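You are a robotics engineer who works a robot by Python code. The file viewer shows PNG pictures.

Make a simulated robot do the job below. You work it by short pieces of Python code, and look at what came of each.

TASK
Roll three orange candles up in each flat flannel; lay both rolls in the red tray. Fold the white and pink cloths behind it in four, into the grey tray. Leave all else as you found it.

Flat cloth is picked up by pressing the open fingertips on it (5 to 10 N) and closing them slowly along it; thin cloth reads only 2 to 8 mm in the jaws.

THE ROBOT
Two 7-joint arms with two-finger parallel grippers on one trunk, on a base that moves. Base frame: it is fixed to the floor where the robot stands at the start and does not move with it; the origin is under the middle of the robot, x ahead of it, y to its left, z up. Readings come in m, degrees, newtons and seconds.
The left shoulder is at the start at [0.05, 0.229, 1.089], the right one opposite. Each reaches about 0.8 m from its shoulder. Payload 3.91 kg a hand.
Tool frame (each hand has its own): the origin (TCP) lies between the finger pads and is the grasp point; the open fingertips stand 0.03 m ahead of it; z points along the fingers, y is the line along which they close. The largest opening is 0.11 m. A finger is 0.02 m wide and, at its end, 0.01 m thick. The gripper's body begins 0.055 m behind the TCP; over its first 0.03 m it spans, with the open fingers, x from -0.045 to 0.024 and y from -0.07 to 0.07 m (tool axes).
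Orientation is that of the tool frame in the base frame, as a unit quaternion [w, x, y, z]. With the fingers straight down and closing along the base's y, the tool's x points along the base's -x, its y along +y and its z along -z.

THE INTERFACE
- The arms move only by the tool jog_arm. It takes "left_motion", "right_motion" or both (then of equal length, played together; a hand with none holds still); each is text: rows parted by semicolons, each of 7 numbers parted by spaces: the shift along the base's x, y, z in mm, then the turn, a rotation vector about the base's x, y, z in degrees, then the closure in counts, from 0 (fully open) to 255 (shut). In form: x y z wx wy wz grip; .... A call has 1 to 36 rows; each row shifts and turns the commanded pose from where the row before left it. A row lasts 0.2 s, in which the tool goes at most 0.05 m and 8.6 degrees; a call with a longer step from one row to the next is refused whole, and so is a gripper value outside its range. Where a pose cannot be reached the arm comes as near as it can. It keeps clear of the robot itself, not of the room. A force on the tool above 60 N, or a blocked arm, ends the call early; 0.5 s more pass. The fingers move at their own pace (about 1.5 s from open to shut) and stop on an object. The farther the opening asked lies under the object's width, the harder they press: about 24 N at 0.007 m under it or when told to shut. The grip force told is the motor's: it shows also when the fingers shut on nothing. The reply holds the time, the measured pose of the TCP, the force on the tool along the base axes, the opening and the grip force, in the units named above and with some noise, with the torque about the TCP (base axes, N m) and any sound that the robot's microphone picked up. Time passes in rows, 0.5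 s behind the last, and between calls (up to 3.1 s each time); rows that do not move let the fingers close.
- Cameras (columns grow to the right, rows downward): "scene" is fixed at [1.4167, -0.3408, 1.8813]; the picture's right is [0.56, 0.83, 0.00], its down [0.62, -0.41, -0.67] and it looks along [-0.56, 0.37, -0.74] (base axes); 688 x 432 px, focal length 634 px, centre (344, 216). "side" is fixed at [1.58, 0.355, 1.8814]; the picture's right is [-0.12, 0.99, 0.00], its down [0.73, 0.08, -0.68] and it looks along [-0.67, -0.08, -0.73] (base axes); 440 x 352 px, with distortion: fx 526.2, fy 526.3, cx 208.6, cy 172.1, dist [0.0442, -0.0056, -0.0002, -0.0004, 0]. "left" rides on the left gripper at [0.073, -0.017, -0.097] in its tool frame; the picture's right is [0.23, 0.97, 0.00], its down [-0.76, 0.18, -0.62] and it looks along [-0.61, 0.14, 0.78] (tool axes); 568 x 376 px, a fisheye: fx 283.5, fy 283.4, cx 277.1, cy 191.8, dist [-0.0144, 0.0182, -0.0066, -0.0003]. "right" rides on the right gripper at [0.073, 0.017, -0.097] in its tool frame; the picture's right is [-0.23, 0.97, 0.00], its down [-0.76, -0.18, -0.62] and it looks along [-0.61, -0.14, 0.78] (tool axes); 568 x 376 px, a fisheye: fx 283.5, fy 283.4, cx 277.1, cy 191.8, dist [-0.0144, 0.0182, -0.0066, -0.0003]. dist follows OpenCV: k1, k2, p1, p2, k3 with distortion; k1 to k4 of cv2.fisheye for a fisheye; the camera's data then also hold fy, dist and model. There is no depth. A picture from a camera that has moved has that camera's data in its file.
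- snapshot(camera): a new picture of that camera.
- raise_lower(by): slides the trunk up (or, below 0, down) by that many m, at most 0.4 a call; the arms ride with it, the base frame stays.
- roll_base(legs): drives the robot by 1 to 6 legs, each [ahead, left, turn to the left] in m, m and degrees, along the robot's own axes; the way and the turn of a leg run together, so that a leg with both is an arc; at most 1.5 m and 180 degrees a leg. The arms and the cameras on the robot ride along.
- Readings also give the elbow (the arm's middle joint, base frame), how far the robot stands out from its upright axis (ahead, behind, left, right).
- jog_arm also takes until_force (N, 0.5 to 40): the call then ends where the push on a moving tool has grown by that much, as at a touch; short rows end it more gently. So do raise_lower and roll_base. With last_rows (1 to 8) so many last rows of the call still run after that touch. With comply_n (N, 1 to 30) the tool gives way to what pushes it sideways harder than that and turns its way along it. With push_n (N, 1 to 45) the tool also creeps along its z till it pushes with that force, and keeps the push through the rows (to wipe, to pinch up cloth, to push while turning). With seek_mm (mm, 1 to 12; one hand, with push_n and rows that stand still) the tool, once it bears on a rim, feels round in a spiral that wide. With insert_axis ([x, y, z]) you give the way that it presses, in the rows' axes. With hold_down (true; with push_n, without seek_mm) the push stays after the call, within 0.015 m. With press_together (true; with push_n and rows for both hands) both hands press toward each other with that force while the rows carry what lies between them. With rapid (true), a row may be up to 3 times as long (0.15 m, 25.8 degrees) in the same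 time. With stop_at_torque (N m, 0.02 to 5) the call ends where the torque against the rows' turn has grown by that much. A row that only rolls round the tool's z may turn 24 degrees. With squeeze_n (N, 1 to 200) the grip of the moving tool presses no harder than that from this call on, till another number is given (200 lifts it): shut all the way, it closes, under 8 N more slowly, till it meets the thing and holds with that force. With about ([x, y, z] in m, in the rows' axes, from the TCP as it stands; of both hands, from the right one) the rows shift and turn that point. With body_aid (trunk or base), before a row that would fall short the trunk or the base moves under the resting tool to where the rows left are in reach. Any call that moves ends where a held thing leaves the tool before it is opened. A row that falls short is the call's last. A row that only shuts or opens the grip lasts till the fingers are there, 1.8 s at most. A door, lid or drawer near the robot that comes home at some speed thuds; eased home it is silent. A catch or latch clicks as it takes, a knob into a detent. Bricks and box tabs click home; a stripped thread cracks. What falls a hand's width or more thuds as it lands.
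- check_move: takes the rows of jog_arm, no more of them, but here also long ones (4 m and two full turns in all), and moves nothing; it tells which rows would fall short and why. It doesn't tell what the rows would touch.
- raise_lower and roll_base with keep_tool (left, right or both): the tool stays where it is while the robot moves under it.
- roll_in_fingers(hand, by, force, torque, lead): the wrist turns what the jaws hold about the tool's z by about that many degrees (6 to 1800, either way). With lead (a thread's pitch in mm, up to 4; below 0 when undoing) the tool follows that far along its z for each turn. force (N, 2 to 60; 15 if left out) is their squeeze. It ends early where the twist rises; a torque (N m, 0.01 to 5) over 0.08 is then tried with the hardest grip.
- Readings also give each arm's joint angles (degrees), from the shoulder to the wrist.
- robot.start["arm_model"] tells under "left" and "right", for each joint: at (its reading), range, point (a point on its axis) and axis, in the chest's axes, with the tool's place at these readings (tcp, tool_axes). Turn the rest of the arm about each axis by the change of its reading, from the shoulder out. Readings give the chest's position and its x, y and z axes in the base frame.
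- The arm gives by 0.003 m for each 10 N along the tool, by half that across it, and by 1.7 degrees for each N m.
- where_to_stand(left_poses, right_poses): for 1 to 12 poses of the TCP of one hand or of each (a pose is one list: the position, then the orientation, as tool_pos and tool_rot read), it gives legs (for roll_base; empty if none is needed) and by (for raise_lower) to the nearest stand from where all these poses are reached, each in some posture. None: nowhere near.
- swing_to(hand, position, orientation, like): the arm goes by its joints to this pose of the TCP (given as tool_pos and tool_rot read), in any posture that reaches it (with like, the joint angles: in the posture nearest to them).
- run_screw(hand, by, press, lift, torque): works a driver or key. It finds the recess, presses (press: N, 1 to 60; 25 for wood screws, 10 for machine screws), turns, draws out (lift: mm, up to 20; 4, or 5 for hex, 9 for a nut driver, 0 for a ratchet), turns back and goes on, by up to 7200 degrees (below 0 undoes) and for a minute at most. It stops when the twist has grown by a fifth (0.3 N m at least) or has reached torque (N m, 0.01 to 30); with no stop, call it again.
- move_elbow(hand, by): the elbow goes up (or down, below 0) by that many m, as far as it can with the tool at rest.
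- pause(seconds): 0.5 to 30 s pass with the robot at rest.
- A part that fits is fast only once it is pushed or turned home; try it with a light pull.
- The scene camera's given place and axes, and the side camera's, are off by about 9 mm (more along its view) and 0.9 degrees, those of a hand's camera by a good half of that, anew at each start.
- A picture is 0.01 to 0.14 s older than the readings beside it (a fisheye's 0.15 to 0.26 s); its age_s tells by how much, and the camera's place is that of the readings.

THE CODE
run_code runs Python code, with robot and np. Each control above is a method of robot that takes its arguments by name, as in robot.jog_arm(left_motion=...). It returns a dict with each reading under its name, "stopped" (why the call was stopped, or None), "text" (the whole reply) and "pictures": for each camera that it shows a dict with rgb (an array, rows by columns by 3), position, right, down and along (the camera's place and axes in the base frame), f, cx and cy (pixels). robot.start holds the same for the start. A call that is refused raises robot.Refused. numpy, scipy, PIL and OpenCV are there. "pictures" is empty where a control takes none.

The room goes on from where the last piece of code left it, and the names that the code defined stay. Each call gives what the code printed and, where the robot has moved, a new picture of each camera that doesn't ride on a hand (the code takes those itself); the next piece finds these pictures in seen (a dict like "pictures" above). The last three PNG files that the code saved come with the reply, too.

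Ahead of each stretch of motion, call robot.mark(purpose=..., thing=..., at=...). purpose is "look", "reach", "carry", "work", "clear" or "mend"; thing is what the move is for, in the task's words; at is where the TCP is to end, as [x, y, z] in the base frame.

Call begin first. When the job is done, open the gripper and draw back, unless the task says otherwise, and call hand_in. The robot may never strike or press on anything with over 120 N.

Request:
begin()

```text
The code runs in /workdir/runs/start0.
time_s: 0.0
left_tool_pos: [0.3373, 0.3944, 1.0413]
left_tool_rot: [-0.004, -0.003, 1.0, 0.002]
left_force: [0.0, 0.0, 0.0]
left_ft_torque: [0.0, 0.0, 0.0]
left_grip_width: 0.11
left_gripper_force: 0.2
left_joint angles: [4.8, 119.8, 3.8, 115.0, 120.7, -85.8, 23.7]
left_elbow: [0.057, 0.4971, 1.246]
right_tool_pos: [0.3483, 0.0187, 1.0349]
right_tool_rot: [-0.001, 0.003, 1.0, -0.003]
right_force: [0.0, 0.0, 0.0]
right_ft_torque: [0.0, 0.0, 0.0]
right_grip_width: 0.11
right_gripper_force: 0.0
right_joint angles: [104.2, 12.2, -79.4, 102.8, -73.1, 100.2, -86.3]
right_elbow: [0.3471, -0.275, 1.1679]
trunk travel left (down, up): [-0.309, 0.194]
robot x, y, heading: [0.0027, 0.0013, 0.0]
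stands out: [0.41, 0.3, 0.57, 0.33]
chest position: [-0.0001, -0.0002, 1.0894]
chest axes: [[1.0, 0.0, 0.0], [0.0, 1.0, 0.0], [0.0, 0.0, 1.0]]
at 0 s; pictures: scene, side
```

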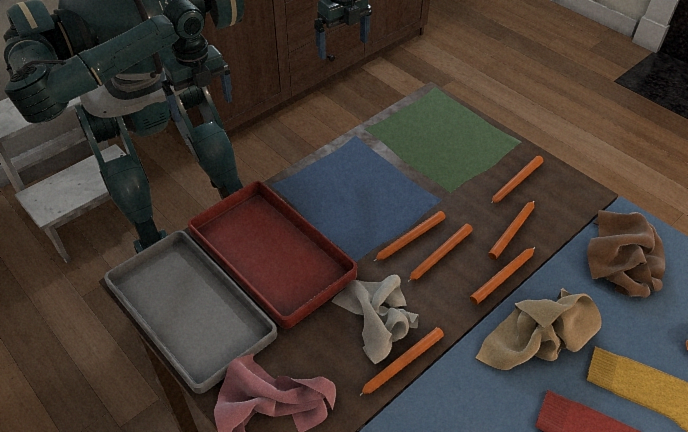

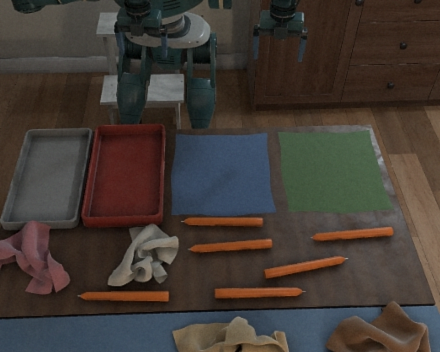

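```python
import numpy as np, cv2
from PIL import Image
print(robot.start.keys())
print(robot.start['pictures'].keys())
for k,v in robot.start['pictures'].items():
    print(k,{a:b for a,b in v.items() if a!='rgb'})
def save(p,name,sc=2,crop=None,gain=1.0):
    im=p['rgb'] if isinstance(p,dict) else p
    if crop: im=im[crop[1]:crop[3],crop[0]:crop[2]]
    im=np.clip(im.astype(float)*gain,0,255).astype(np.uint8)
    im=cv2.resize(im,None,fx=sc,fy=sc,interpolation=cv2.INTER_CUBIC)
    Image.fromarray(im).save(name)
P0=robot.start['pictures']
save(P0['scene'],'a.png',2.5,gain=1.6)
save(P0['side'],'b.png',3.5,gain=1.6)
r=robot.snapshot(camera='left'); print(r.keys())
r2=robot.snapshot(camera='right')
print(robot.start['arm_model'])
```

```text
dict_keys(['stopped', 'text', 'time_s', 'left_tool_pos', 'left_tool_rot', 'left_force', 'left_ft_torque', 'left_grip_width', 'left_gripper_force', 'left_joint angles', 'left_elbow', 'right_tool_pos', 'right_tool_rot', 'right_force', 'right_ft_torque', 'right_grip_width', 'right_gripper_force', 'right_joint angles', 'right_elbow', 'trunk travel left (down, up)', 'robot x, y, heading', 'stands out', 'chest position', 'chest axes', 'pictures', 'arm_model'])
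dict_keys(['scene', 'right', 'left', 'side'])
scene {'position': array([ 1.4167, -0.3408,  1.8813]), 'right': array([0.5555, 0.8315, 0.    ]), 'down': array([ 0.6187, -0.4134, -0.668 ]), 'along': array([-0.5555,  0.3711, -0.7441]), 'f': 633.8, 'cx': 344.0, 'cy': 216.0, 'age_s': 0.034}
right {'position': array([0.2752, 0.037 , 1.1332]), 'right': array([ 0.234 ,  0.9722, -0.0064]), 'down': array([ 0.7602, -0.1788,  0.6247]), 'along': array([ 0.6061, -0.151 , -0.7809]), 'f': 283.5, 'cx': 277.1, 'cy': 191.8, 'fy': 283.4, 'dist': array([-0.0144,  0.0182, -0.0066, -0.0003]), 'model': 'fisheye', 'age_s': 0.215}
left {'position': array([0.2643, 0.3772, 1.1389]), 'right': array([-0.2306,  0.9731,  0.0053]), 'down': array([0.7654, 0.178 , 0.6185]), 'along': array([ 0.6008,  0.1467, -0.7858]), 'f': 283.5, 'cx': 277.1, 'cy': 191.8, 'fy': 283.4, 'dist': array([-0.0144,  0.0182, -0.0066, -0.0003]), 'model': 'fisheye', 'age_s': 0.175}
side {'position': array([1.58  , 0.355 , 1.8814]), 'right': array([-0.115 ,  0.9934,  0.    ]), 'down': array([ 0.729 ,  0.0844, -0.6793]), 'along': array([-0.6748, -0.0781, -0.7339]), 'f': 526.2, 'cx': 208.6, 'cy': 172.1, 'fy': 526.3, 'dist': array([ 0.0442, -0.0056, -0.0002, -0.0004,  0.    ]), 'model': 'radial', 'age_s': 0.023}
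dict_keys(['stopped', 'text', 'taken', 'pictures'])
{'left': {'at': [4.77, 119.79, 3.8, 115.0, 120.71, -85.82, 23.71], 'range': [[-66.0, 170.0], [-23.0, 147.0], [-147.0, 147.0], [2.0, 144.0], [-164.0, 164.0], [-115.0, 115.0], [-172.0, 172.0]], 'point': [[0.05, 0.1646, 0.0], [0.05, 0.229, 0.0], [0.0462, 0.3097, 0.046], [0.057, 0.4974, 0.1563], [0.1524, 0.4748, 0.1586], [0.3389, 0.3938, 0.1419], [0.3384, 0.394, 0.0869]], 'axis': [[0.0, -1.0, 0.0], [0.9965, 0.0, 0.0832], [0.0414, -0.8679, -0.4951], [0.1382, 0.4957, -0.8574], [-0.9143, 0.3966, 0.0819], [-0.3979, -0.9174, 0.001], [0.0087, -0.0027, 1.0]], 'slides': [False, False, False, False, False, False, False], 'tcp': [0.3372, 0.3944, -0.0481], 'tool_axes': [[-1.0, -0.0046, 0.0087], [-0.0046, 1.0, 0.0027], [-0.0087, 0.0027, -1.0]]}, 'right': {'at': [104.21, 12.19, -79.45, 102.83, -73.11, 100.18, -86.26], 'range': [[-66.0, 170.0], [-23.0, 147.0], [-147.0, 147.0], [2.0, 144.0], [-164.0, 164.0], [-115.0, 115.0], [-172.0, 172.0]], 'point': [[0.05, -0.1646, 0.0], [0.05, -0.229, 0.0], [0.1381, -0.2486, 0.0223], [0.3469, -0.2752, 0.079], [0.3605, -0.1806, 0.1009], [0.3486, 0.0201, 0.1355], [0.3485, 0.0196, 0.0805]], 'axis': [[0.0, -1.0, 0.0], [0.2456, 0.0, -0.9694], [0.9475, -0.2112, 0.24], [-0.2789, -0.179, 0.9435], [-0.0581, 0.9838, 0.1695], [-0.9982, -0.0592, 0.0016], [-0.0012, -0.0074, -1.0]], 'slides': [False, False, False, False, False, False, False], 'tcp': [0.3484, 0.0186, -0.0545], 'tool_axes': [[-1.0, 0.006, 0.0011], [0.006, 1.0, -0.0074], [-0.0012, -0.0074, -1.0]]}}
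at 0 s; pictures: a.png, b.png
```

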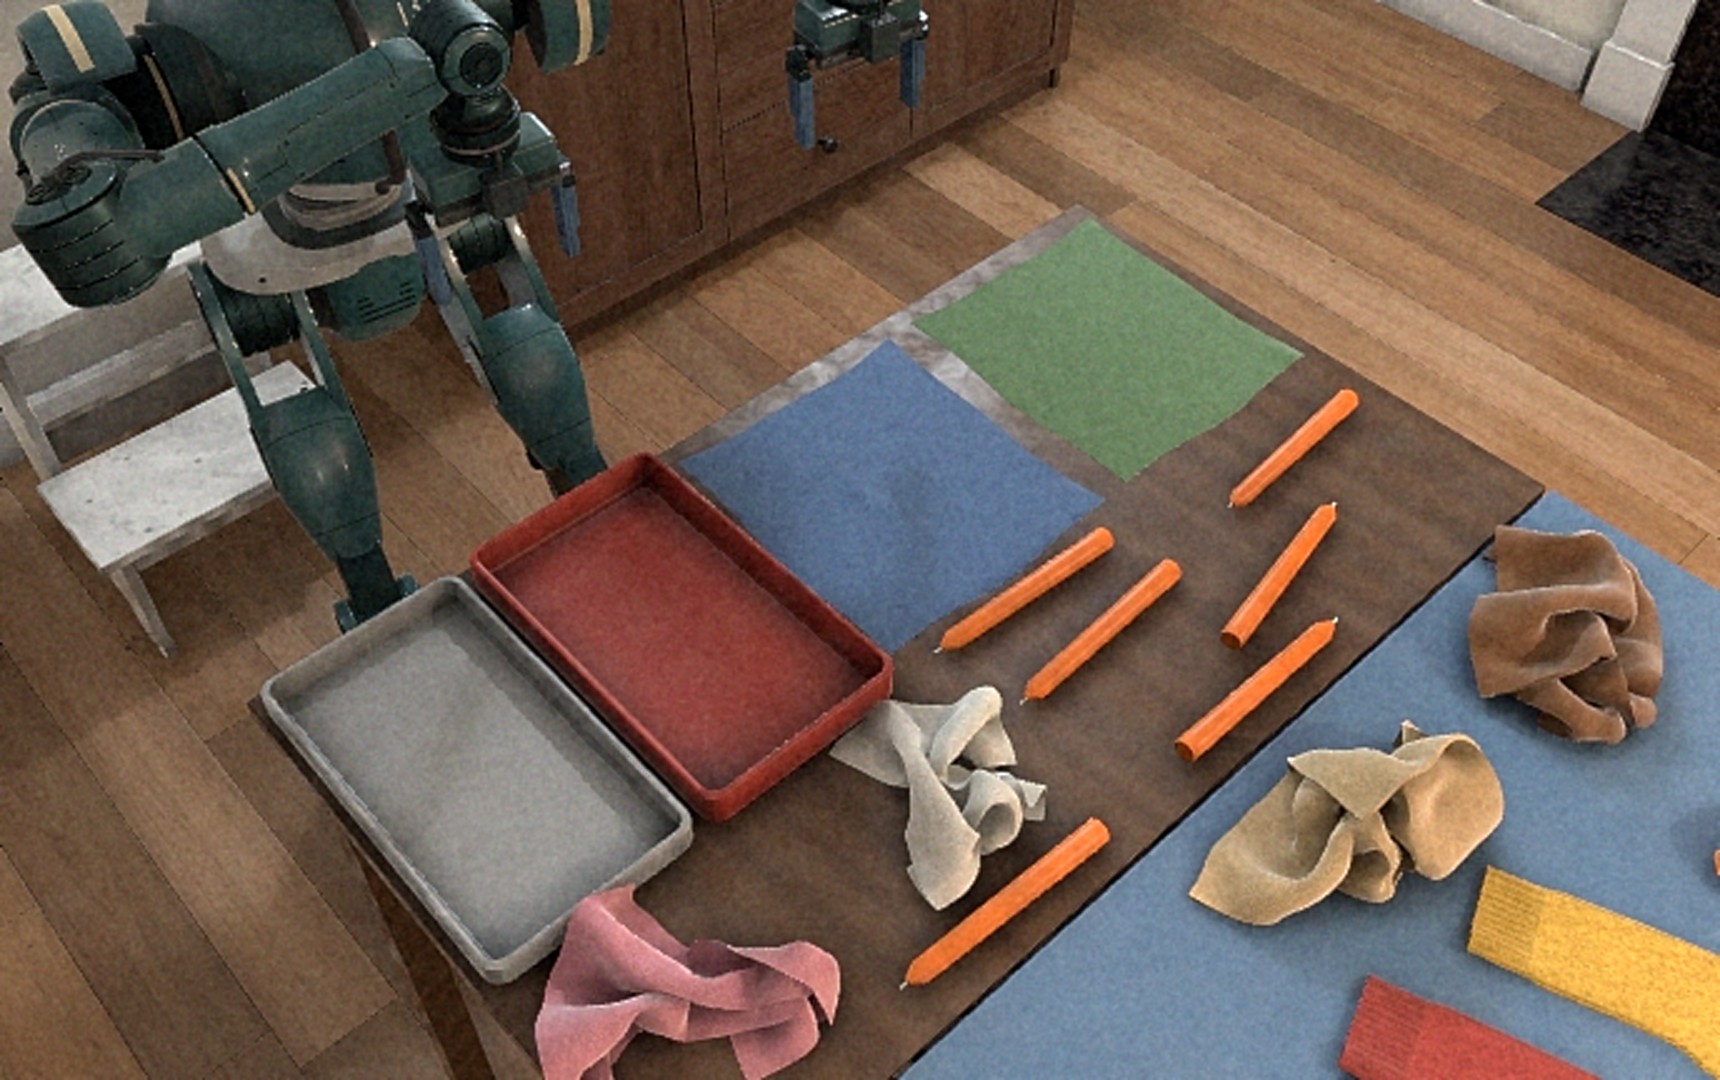

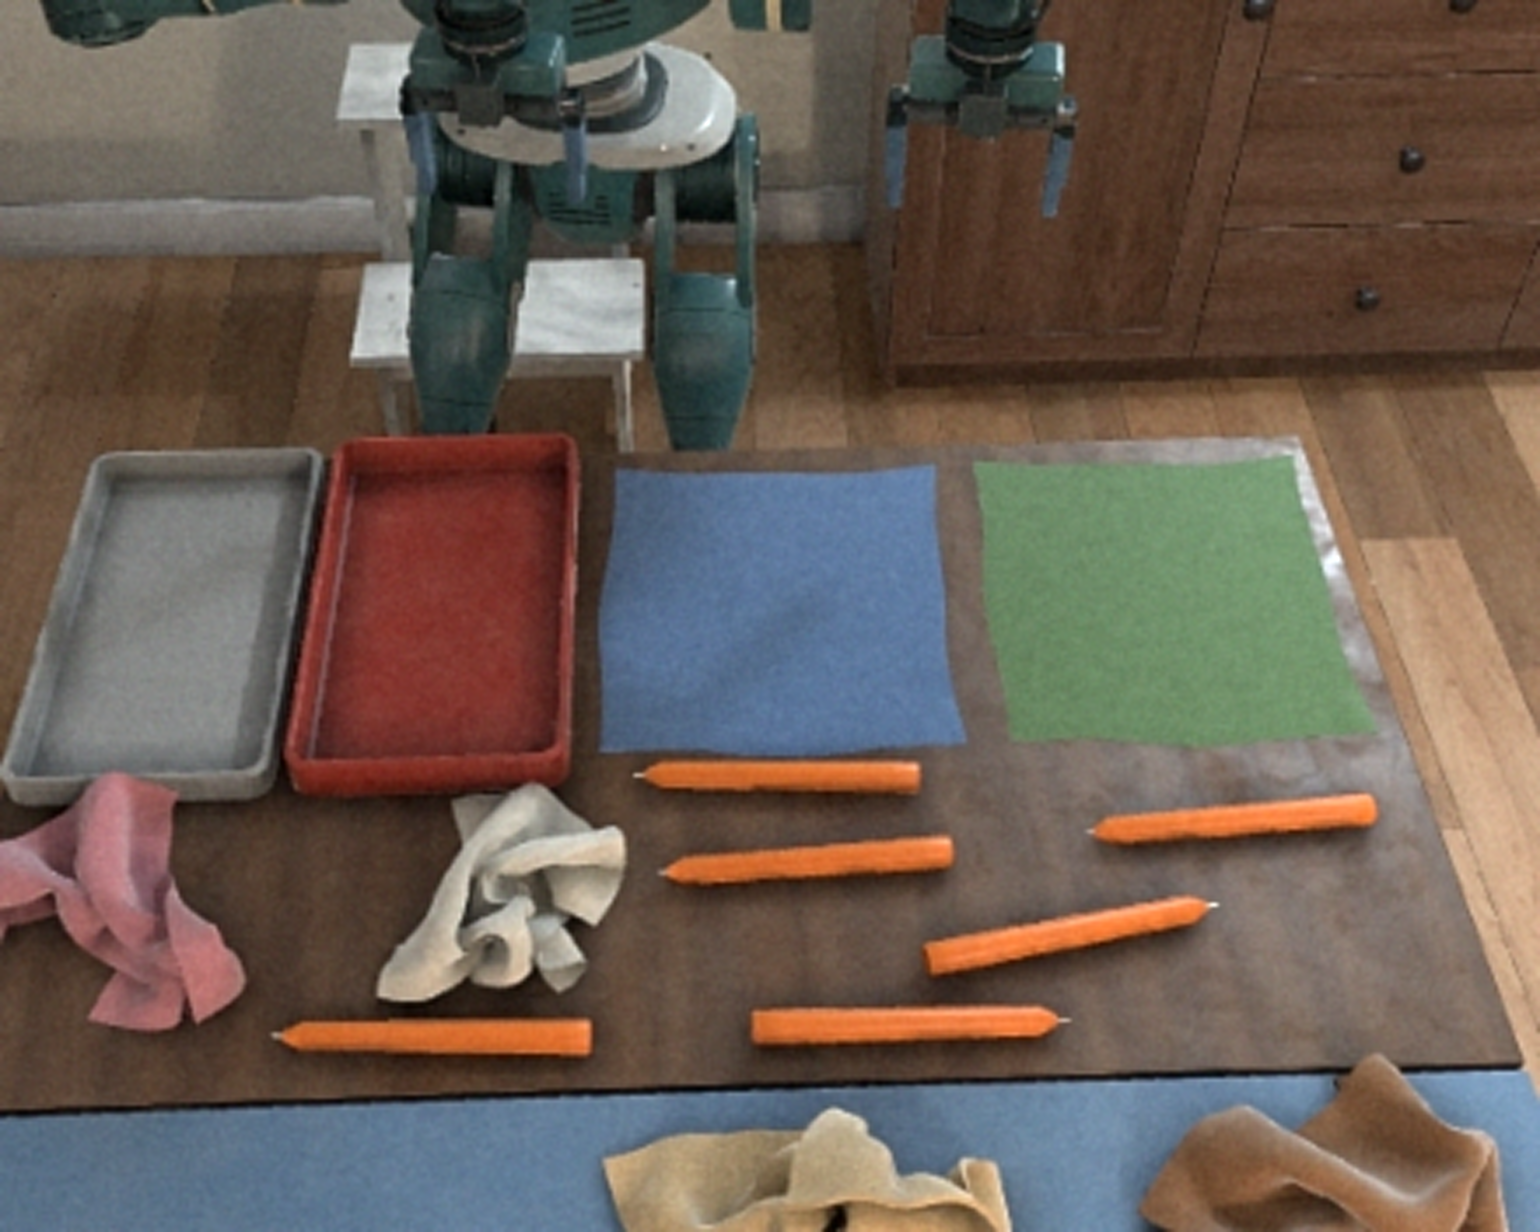

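```python
save(r['pictures']['left'],'a.png',2.5,gain=1.5)
save(r2['pictures']['right'],'b.png',2.5,gain=1.5)
def ray(p,u,v):
    fx=p['f']; fy=p.get('fy',fx)
    K=np.array([[fx,0,p['cx']],[0,fy,p['cy']],[0,0,1.]])
    pt=np.array([[[u,v]]],float)
    m=p.get('model')
    if m=='fisheye': n=cv2.fisheye.undistortPoints(pt,K,np.array(p['dist'],float))[0,0]
    elif m=='radial': n=cv2.undistortPoints(pt,K,np.array(p['dist'],float))[0,0]
    else: n=np.array([(u-p['cx'])/fx,(v-p['cy'])/fy])
    d=n[0]*p['right']+n[1]*p['down']+p['along']
    return np.array(p['position'],float),d/np.linalg.norm(d)
def onz(p,u,v,z):
    o,d=ray(p,u,v); return o+d*(z-o[2])/d[2]
def proj(p,X):
    X=np.atleast_2d(np.array(X,float))-p['position']
    c=np.stack([X@p['right'],X@p['down'],X@p['along']],1)
    fx=p['f']; fy=p.get('fy',fx)
    K=np.array([[fx,0,p['cx']],[0,fy,p['cy']],[0,0,1.]])
    m=p.get('model')
    if m=='fisheye':
        r_=np.hypot(c[:,0],c[:,1]); th=np.arctan2(r_,c[:,2]); k=p['dist']
        td=th*(1+k[0]*th**2+k[1]*th**4+k[2]*th**6+k[3]*th**8)
        s=td/np.maximum(r_,1e-9)
        return np.stack([fx*c[:,0]*s+p['cx'],fy*c[:,1]*s+p['cy']],1)
    d=np.array(p['dist'],float) if m=='radial' else np.zeros(5)
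    return cv2.projectPoints(c.reshape(-1,1,3),np.zeros(3),np.zeros(3),K,d)[0][:,0]
def tri(obs):
    A=np.zeros((3,3));b=np.zeros(3);R=[]
    for p,u,v in obs:
        o,d=ray(p,u,v); M=np.eye(3)-np.outer(d,d); A+=M;b+=M@o;R.append((o,M))
    X=np.linalg.solve(A,b)
    return X,[round(float(np.linalg.norm(M@(X-o))),4) for o,M in R]
S=P0['scene'];D=P0['side']
def sp(u,v,s): return ((u+.5)/s-.5,(v+.5)/s-.5)
pairs={'blue nl':((889,339),(935,465)),'blue nr':((679,461),(616,468)),'blue fl':((1105,498),(966,742)),'blue fr':((893,655),(601,751)),
'green nl':((1089,217),(1293,456)),'green nr':((914,323),(974,462)),'green fl':((1303,354),(1378,734)),'green fr':((1127,481),(1011,740)),
'table nl':((1080,204),(1298,437)),'table fl':((1543,487),(1522,1063)),
'w1':((936,652),(635,776)),'w2':((1022,704),(660,875)),'w3':((1230,506),(1088,832)),'w4':((1334,502),(1218,904)),'w5':((1337,618),(1069,1021)),'w6':((902,988),(273,1037))}
for k,(a,b) in pairs.items():
    print(k,tri([(S,*sp(*a,2.5)),(D,*sp(*b,3.5))]))
```

```text
blue nl (array([0.36800585, 0.39670899, 0.77032543]), [0.0028, 0.0028])
blue nr (array([0.41060538, 0.11848981, 0.77718373]), [0.0034, 0.0034])
blue fl (array([0.68175211, 0.43284682, 0.77717825]), [0.0042, 0.0042])
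blue fr (array([0.72425497, 0.15690113, 0.77756017]), [0.0031, 0.0031])
green nl (array([0.31706051, 0.71165554, 0.76724677]), [0.0028, 0.0028])
green nr (array([0.36578726, 0.4304644 , 0.775187  ]), [0.0026, 0.0026])
green fl (array([0.62790602, 0.74881533, 0.76586958]), [0.004, 0.004])
green fr (array([0.67390405, 0.46718555, 0.77445565]), [0.0039, 0.0039])
table nl (array([0.29271659, 0.71784308, 0.76840059]), [0.0026, 0.0026])
table fl (array([0.89735899, 0.81160677, 0.75884501]), [0.0051, 0.0051])
w1 (array([0.74725093, 0.18711109, 0.78282935]), [0.0044, 0.0044])
w2 (array([0.83074712, 0.2177727 , 0.77865716]), [0.0039, 0.0039])
w3 (array([0.75727107, 0.52362028, 0.77925835]), [0.0041, 0.0041])
w4 (array([0.80500355, 0.61504233, 0.77312243]), [0.0041, 0.0041])
w5 (array([0.91409541, 0.5084937 , 0.77942617]), [0.0054, 0.0054])
w6 (array([ 0.99123846, -0.01803227,  0.78586911]), [0.0046, 0.0046])
at 0 s; pictures: a.png, b.png
```

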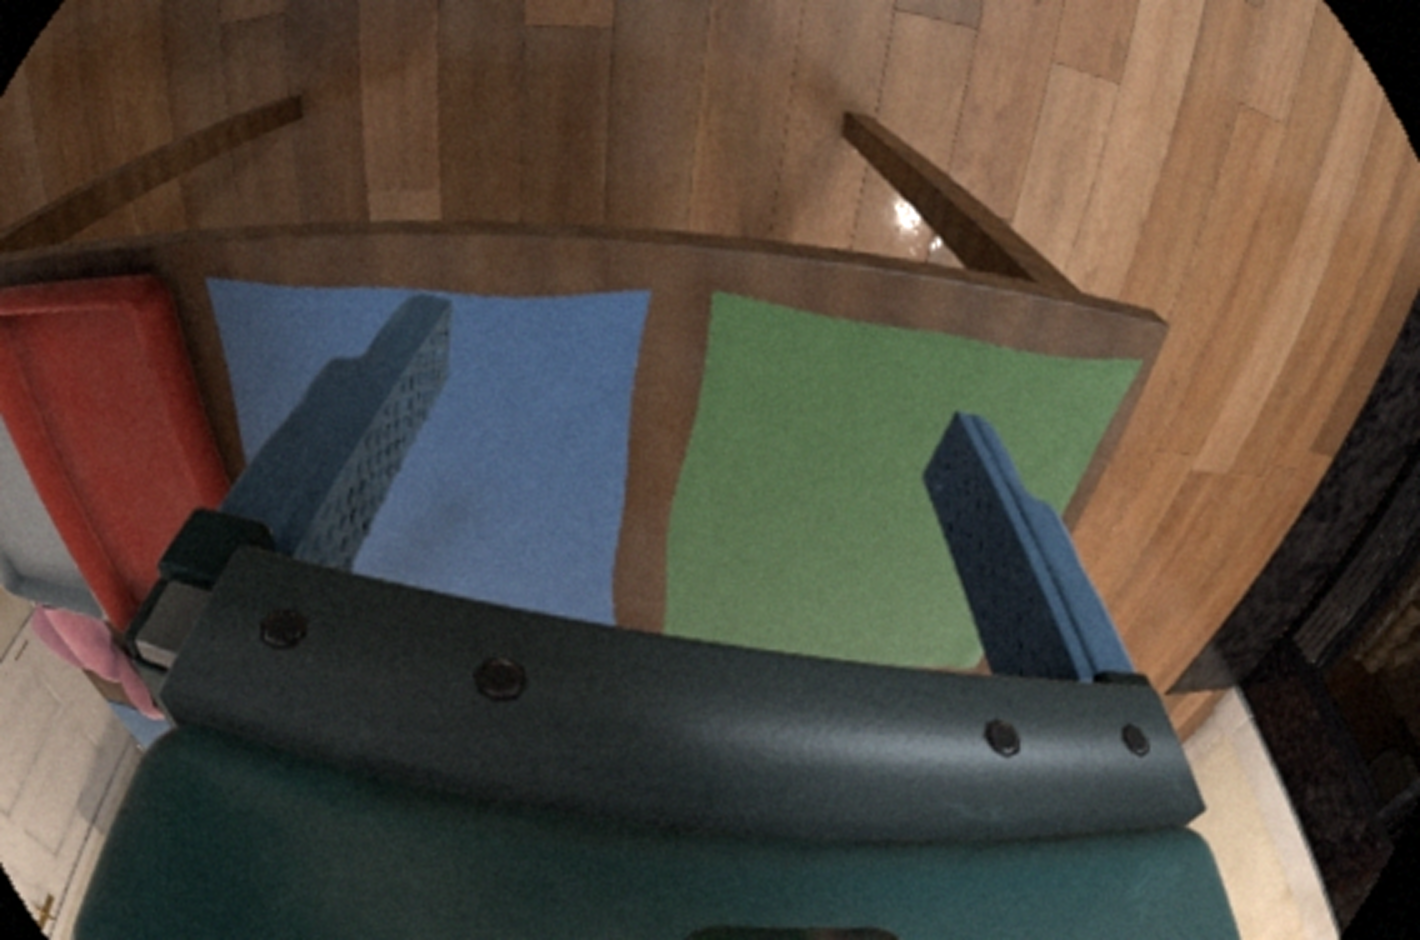

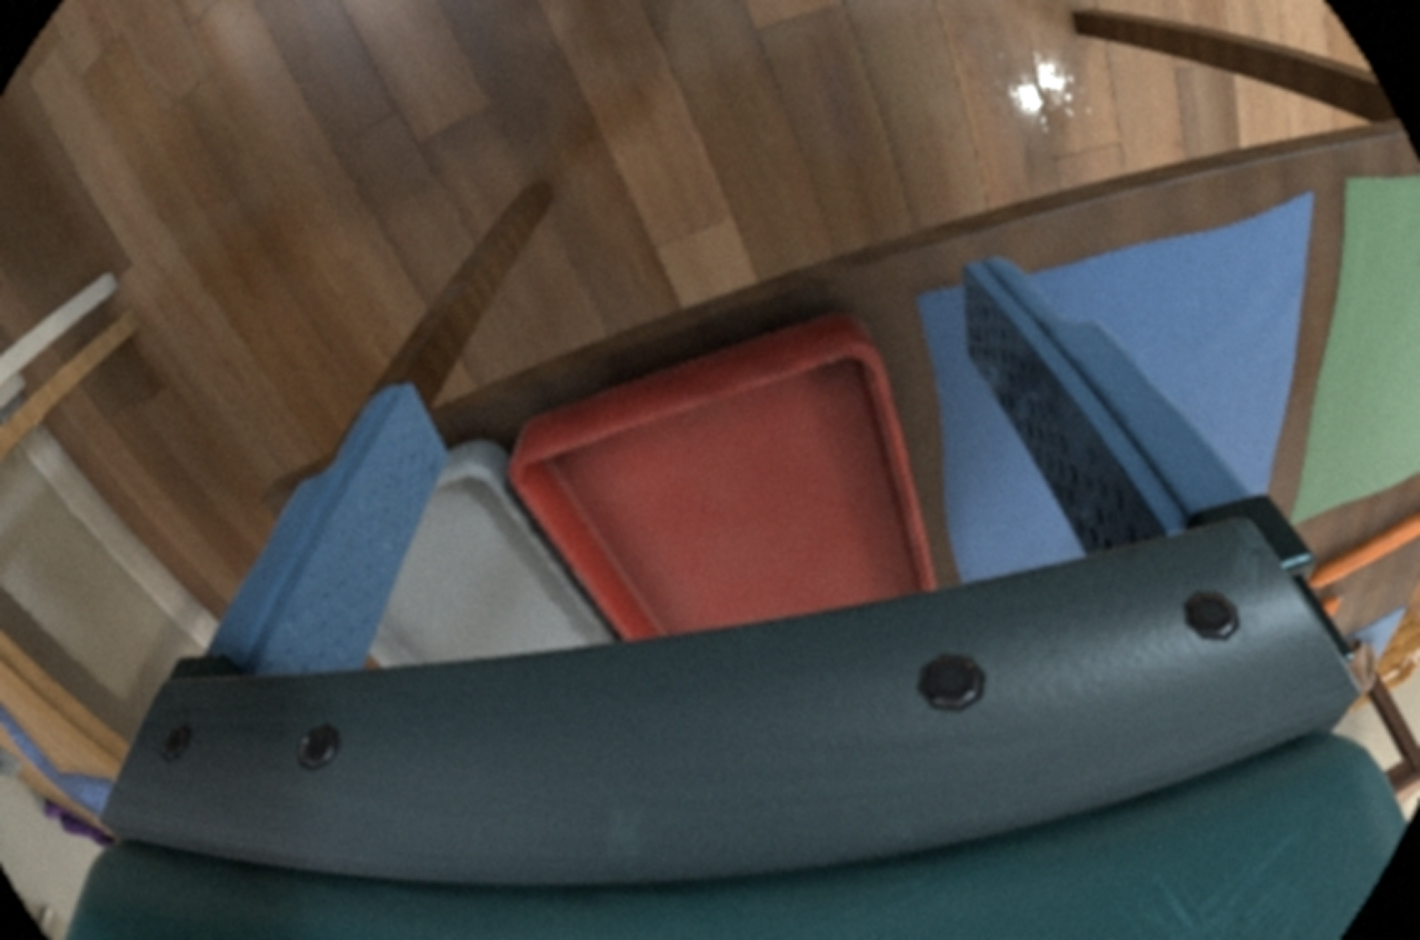

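```python
def snap(cam,n=4):
    ims=[]
    for i in range(n):
        p=robot.snapshot(camera=cam)['pictures'][cam]; ims.append(p['rgb'].astype(float))
    q=dict(p); q['rgb']=np.mean(ims,0).round().astype(np.uint8); return q
import time
t=time.time()
S=snap('scene',8);D=snap('side',8);L0=snap('left',6);R0=snap('right',6)
print(time.time()-t)
def tiles(items,name,half=12,sc=10,cols=6,gain=1.7):
    out=[]
    for lab,p,(u,v) in items:
        ui,vi=int(round(u)),int(round(v))
        im=np.pad(p['rgb'],((half*4,half*4),(half*4,half*4),(0,0)))
        c=im[vi+half*3:vi+half*5+1,ui+half*3:ui+half*5+1]
        c=np.clip(c*gain,0,255).astype(np.uint8)
        c=cv2.resize(c,None,fx=sc,fy=sc,interpolation=cv2.INTER_CUBIC)
        x=int((u-ui+half+.5)*sc);y=int((v-vi+half+.5)*sc)
        cv2.drawMarker(c,(x,y),(255,255,0),cv2.MARKER_CROSS,14,1)
        cv2.putText(c,'%s %.1f %.1f'%(lab,u,v),(2,14),cv2.FONT_HERSHEY_SIMPLEX,.45,(255,255,255),1)
        out.append(c)
    while len(out)%cols: out.append(np.zeros_like(out[0]))
    Image.fromarray(np.vstack([np.hstack(out[i:i+cols]) for i in range(0,len(out),cols)])).save(name)
it=[]
for k,(a,b) in pairs.items():
    it+= [(k,S,sp(*a,2.5)),(k,D,sp(*b,3.5))]
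tiles(it,'a.png')
from scipy.spatial.transform import Rotation as Rot
def Rq(q): return Rot.from_quat([q[1],q[2],q[3],q[0]])
st=robot.start
it=[]
for h in('left','right'):
    for s in(-1,1):
        X=np.array(st[h+'_tool_pos'])+Rq(st[h+'_tool_rot']).apply([0,s*.06,.03])
        for nm,p in(('S',S),('D',D)):
            it.append((h+str(s)+nm,p,proj(p,X)[0]))
tiles(it,'b.png',half=18,sc=9,cols=4,gain=2.5)
```

```text
9.13335132598877
at 0 s; pictures: a.png, b.png
```

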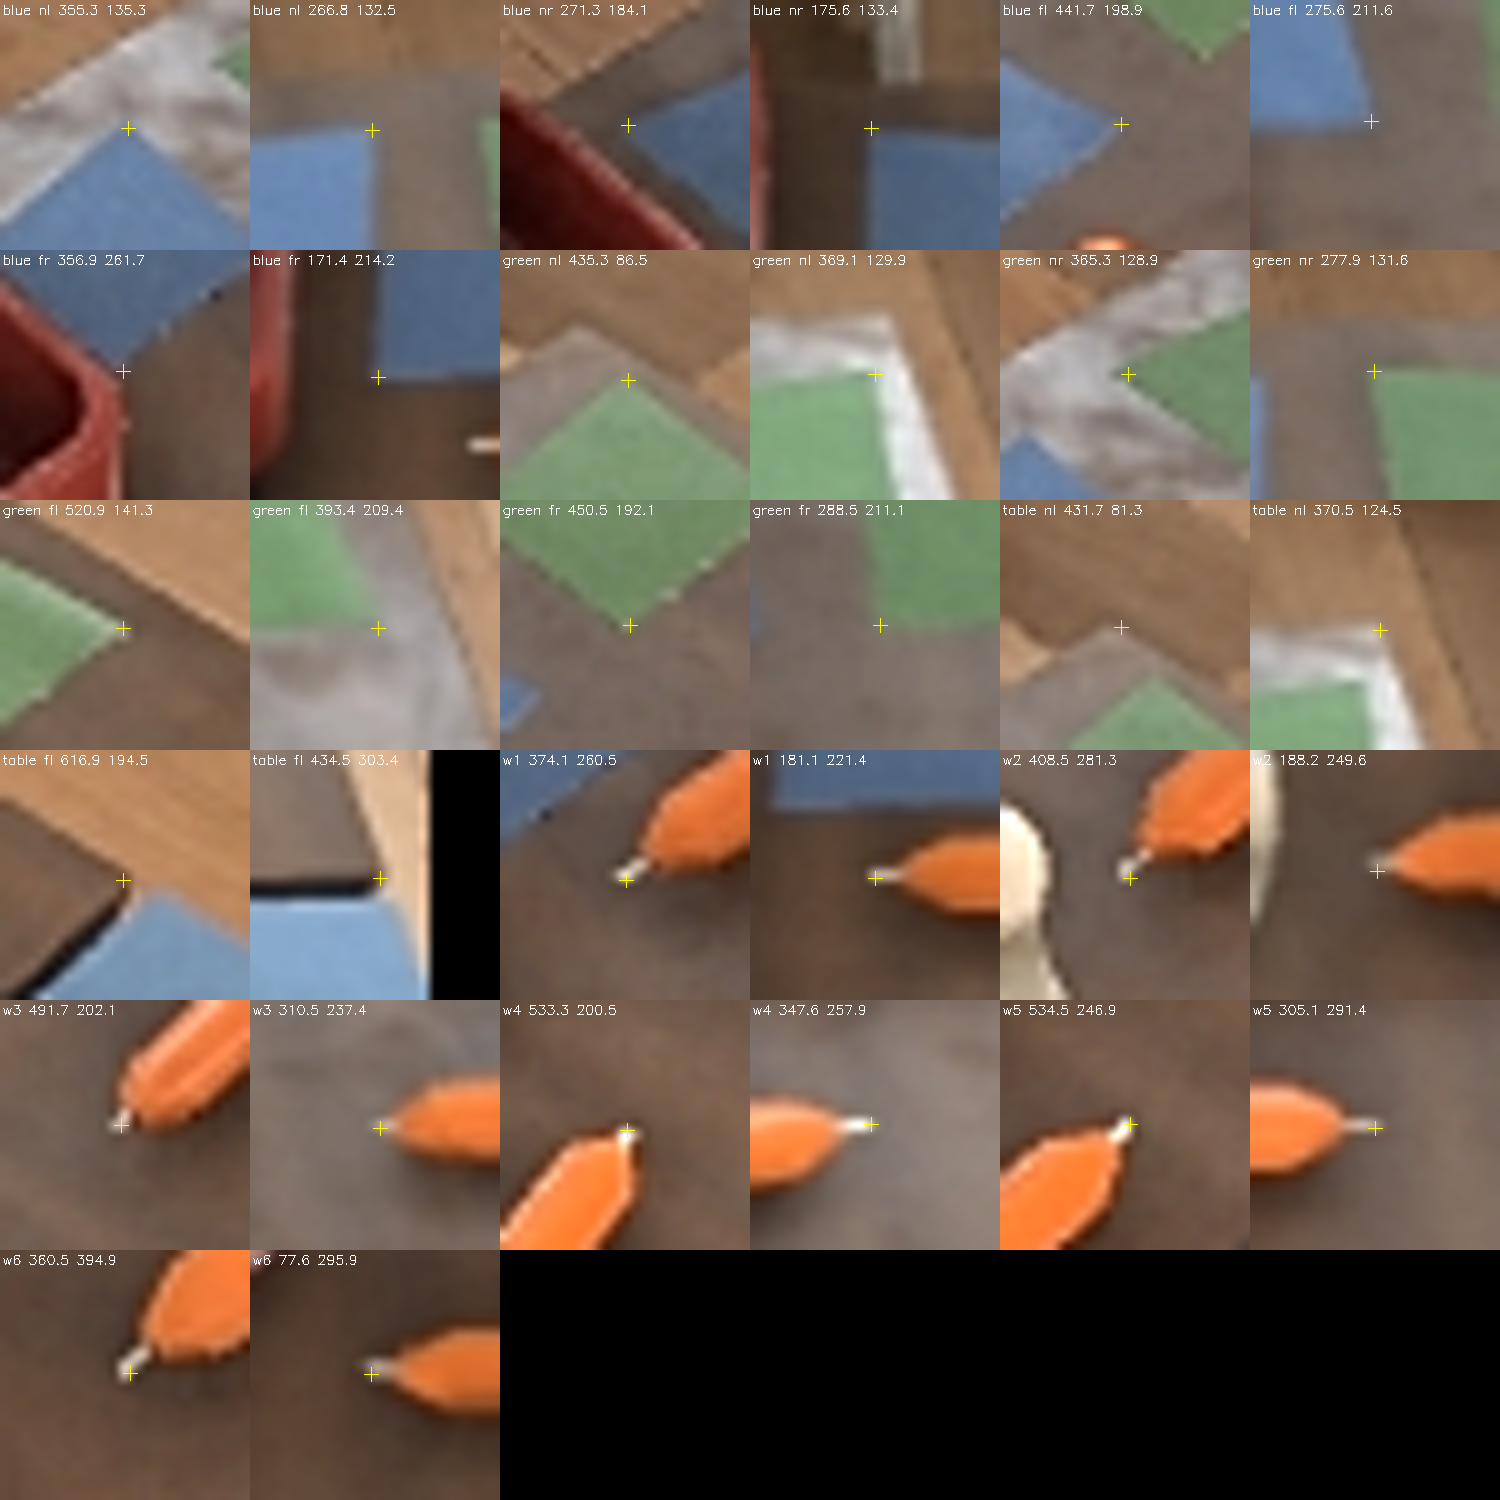

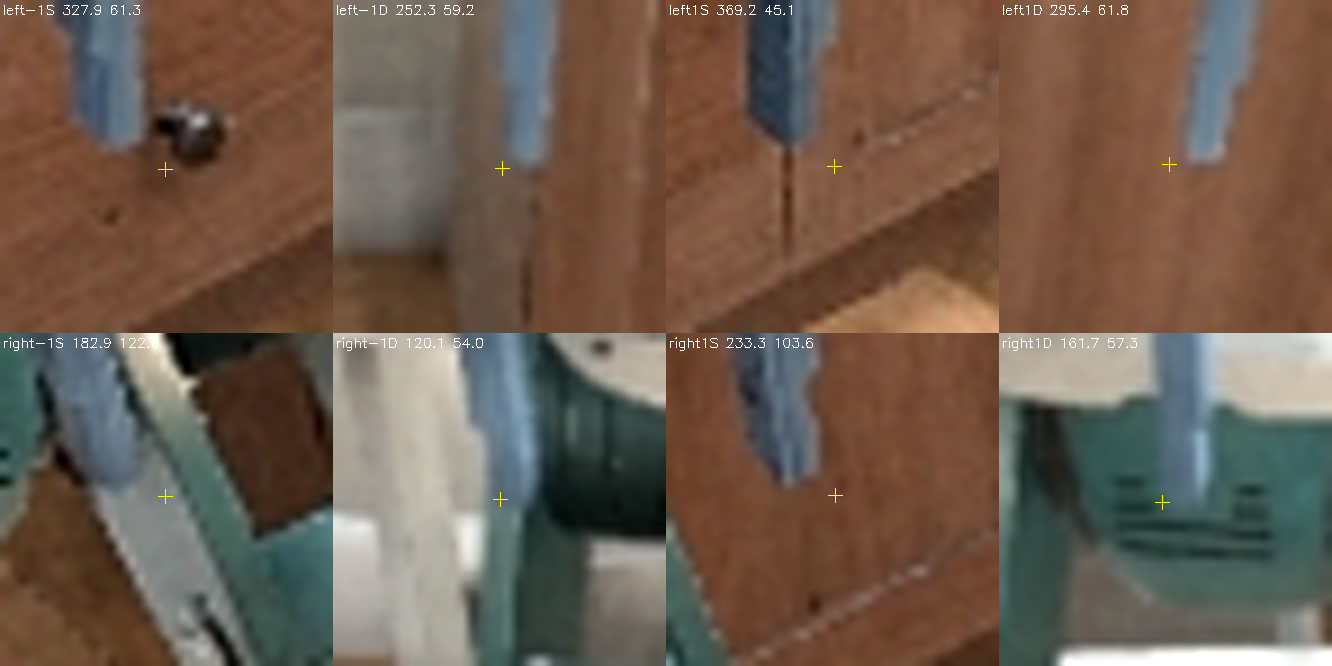

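```python
from scipy.optimize import least_squares
tipoff={'left-1S':(-41,-19),'left1S':(-32,-23),'right-1S':(-43,-11),'right1S':(-33,-12),'left-1D':(25,-2),'left1D':(37,-3),'right1D':(24,1)}
known=[]  # (cam, X, uv, sigma)
for lab,p,uv in it:
    if lab in tipoff:
        h='left' if lab.startswith('left') else 'right'; s=-1 if '-1' in lab else 1
        X=np.array(st[h+'_tool_pos'])+Rq(st[h+'_tool_rot']).apply([-.009,s*.06,.03])
        known.append((lab[-1],X,uv+np.array(tipoff[lab])/9,1.5))
pts={}
for k,(a,b) in pairs.items():
    pts[k]=dict(h=0.011 if k[0]=='w' else (0 if k.startswith('table') else .002),obs=[('S',S,np.array(sp(*a,2.5))),('D',D,np.array(sp(*b,3.5)))])
for k,uv in {'blue nr':(206,278),'blue nl':(650,290),'green nr':(712,292),'green nl':(1144,360),'table nl':(1168,324)}.items(): pts[k]['obs'].append(('L',L0,np.array(sp(*uv,2.5))))
for k,uv in {'blue nr':(918,296),'blue nl':(1314,192),'green nr':(1346,177),'green fr':(1293,523)}.items(): pts[k]['obs'].append(('R',R0,np.array(sp(*uv,2.5))))
def corr(p,c):
    # c: shift(3) and rotvec(3) in camera axes
    M=np.stack([p['right'],p['down'],p['along']],1); U,_,Vt=np.linalg.svd(M); M=U@Vt
    q=dict(p); q['position']=np.array(p['position'])+M@c[:3]; M2=M@Rot.from_rotvec(c[3:]).as_matrix()
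    q['right'],q['down'],q['along']=M2.T; return q
CN=['S','D','L','R']
ztouch=[]
def bundle():
    names=list(pts)
    x0=np.r_[np.zeros(24),0.77,np.concatenate([onz(pts[k]['obs'][0][1],*pts[k]['obs'][0][2],.77)[:2] for k in names])]
    def f(x):
        C={n:x[6*i:6*i+6] for i,n in enumerate(CN)}; res=[]
        for n in CN:
            k=1 if n in'SD' else .6
            res+=list(C[n][:3]/(np.array([.005,.005,.009])*k))+list(C[n][3:]/(np.radians(.55)*k))
        for z in ztouch: res.append((x[24]-z)/.002)
        for i,k in enumerate(names):
            X=np.r_[x[25+2*i:27+2*i],x[24]+pts[k]['h']]
            for n,p,uv in pts[k]['obs']:
                res+=list((proj(corr(p,C[n]),X)[0]-uv)/(.6 if n in'SD' else 1.5))
        for n,X,uv,sg in known:
            res+=list((proj(corr(S if n=='S' else D,C[n]),X)[0]-uv)/sg)
        return np.array(res)
    o=least_squares(f,x0,x_scale=.01)
    x=o.x
    print('cost',o.cost,'n',len(o.fun),'max',np.abs(o.fun).max(),'ztable',x[24])
    C={n:x[6*i:6*i+6] for i,n in enumerate(CN)}
    for n in CN: print(n,(C[n][:3]*1000).round(1),np.degrees(C[n][3:]).round(2))
    return C,x[24],{k:x[25+2*i:27+2*i] for i,k in enumerate(names)}
C,ZT,XY=bundle()
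for k in XY: print(k,XY[k].round(4))
CM={'scene':'S','side':'D','left':'L','right':'R'}
def cs(cam,n=3): return corr(snap(cam,n),C[CM[cam]])
def ortho(p,name=None,z=None,x=(.25,1.1),y=(-.42,.85),res=.001,gain=1.6,grid=.05):
    z=ZT if z is None else z
    xs=np.arange(x[1],x[0],-res); ys=np.arange(y[1],y[0],-res)
    XX,YY=np.meshgrid(xs,ys,indexing='ij')
    uv=proj(p,np.c_[XX.ravel(),YY.ravel(),np.full(XX.size,z)]).reshape(*XX.shape,2).astype(np.float32)
    im=cv2.remap(p['rgb'],uv[...,0],uv[...,1],cv2.INTER_CUBIC)
    im=np.clip(im*gain,0,255).astype(np.uint8)
    if grid:
        ov=im.copy()
        for g in np.arange(np.ceil(x[0]/grid),x[1]/grid)*grid:
            r_=int(round((x[1]-g)/res)); cv2.line(ov,(0,r_),(im.shape[1],r_),(255,255,255),1)
        for g in np.arange(np.ceil(y[0]/grid),y[1]/grid)*grid:
            c_=int(round((y[1]-g)/res)); cv2.line(ov,(c_,0),(c_,im.shape[0]),(255,255,255),1)
        im=cv2.addWeighted(im,.8,ov,.2,0)
        for g in np.arange(np.ceil(x[0]/grid),x[1]/grid)*grid:
            cv2.putText(im,'%.2f'%g,(0,int((x[1]-g)/res)+4),cv2.FONT_HERSHEY_SIMPLEX,.4,(255,255,0),1)
        for g in np.arange(np.ceil(y[0]/grid),y[1]/grid)*grid:
            cv2.putText(im,'%.2f'%g,(int((y[1]-g)/res)-14,12),cv2.FONT_HERSHEY_SIMPLEX,.4,(255,255,0),1)
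    if name: Image.fromarray(im).save(name)
    return im
Sc=corr(S,C['S']);Dc=corr(D,C['D'])
_=ortho(Sc,'a.png',res=.0008);_=ortho(Dc,'b.png',res=.0008)
```

```text
cost 12.978658769076821 n 120 max 1.163923582761394 ztable 0.7941256830111146
S [ 3.6 -0.3 -6. ] [-0.38  0.4  -0.03]
D [-2.4 -2.6  5.2] [-0.26 -0.21  0.08]
L [-1.1 -0.6 -2.5] [ 0.08 -0.15 -0.27]
R [1.1 0.3 5.8] [-0.02 -0.19  0.25]
blue nl [0.4085 0.3866]
blue nr [0.4438 0.1161]
blue fl [0.7082 0.4243]
blue fr [0.7487 0.154 ]
green nl [0.3644 0.6902]
green nr [0.4018 0.4203]
green fl [0.6647 0.7263]
green fr [0.7024 0.4569]
table nl [0.3377 0.6977]
table fl [0.9275 0.785 ]
w1 [0.7732 0.183 ]
w2 [0.8569 0.2121]
w3 [0.7863 0.5102]
w4 [0.8363 0.5964]
w5 [0.9383 0.4959]
w6 [ 1.0092 -0.018 ]
at 0 s; pictures: a.png, b.png
```

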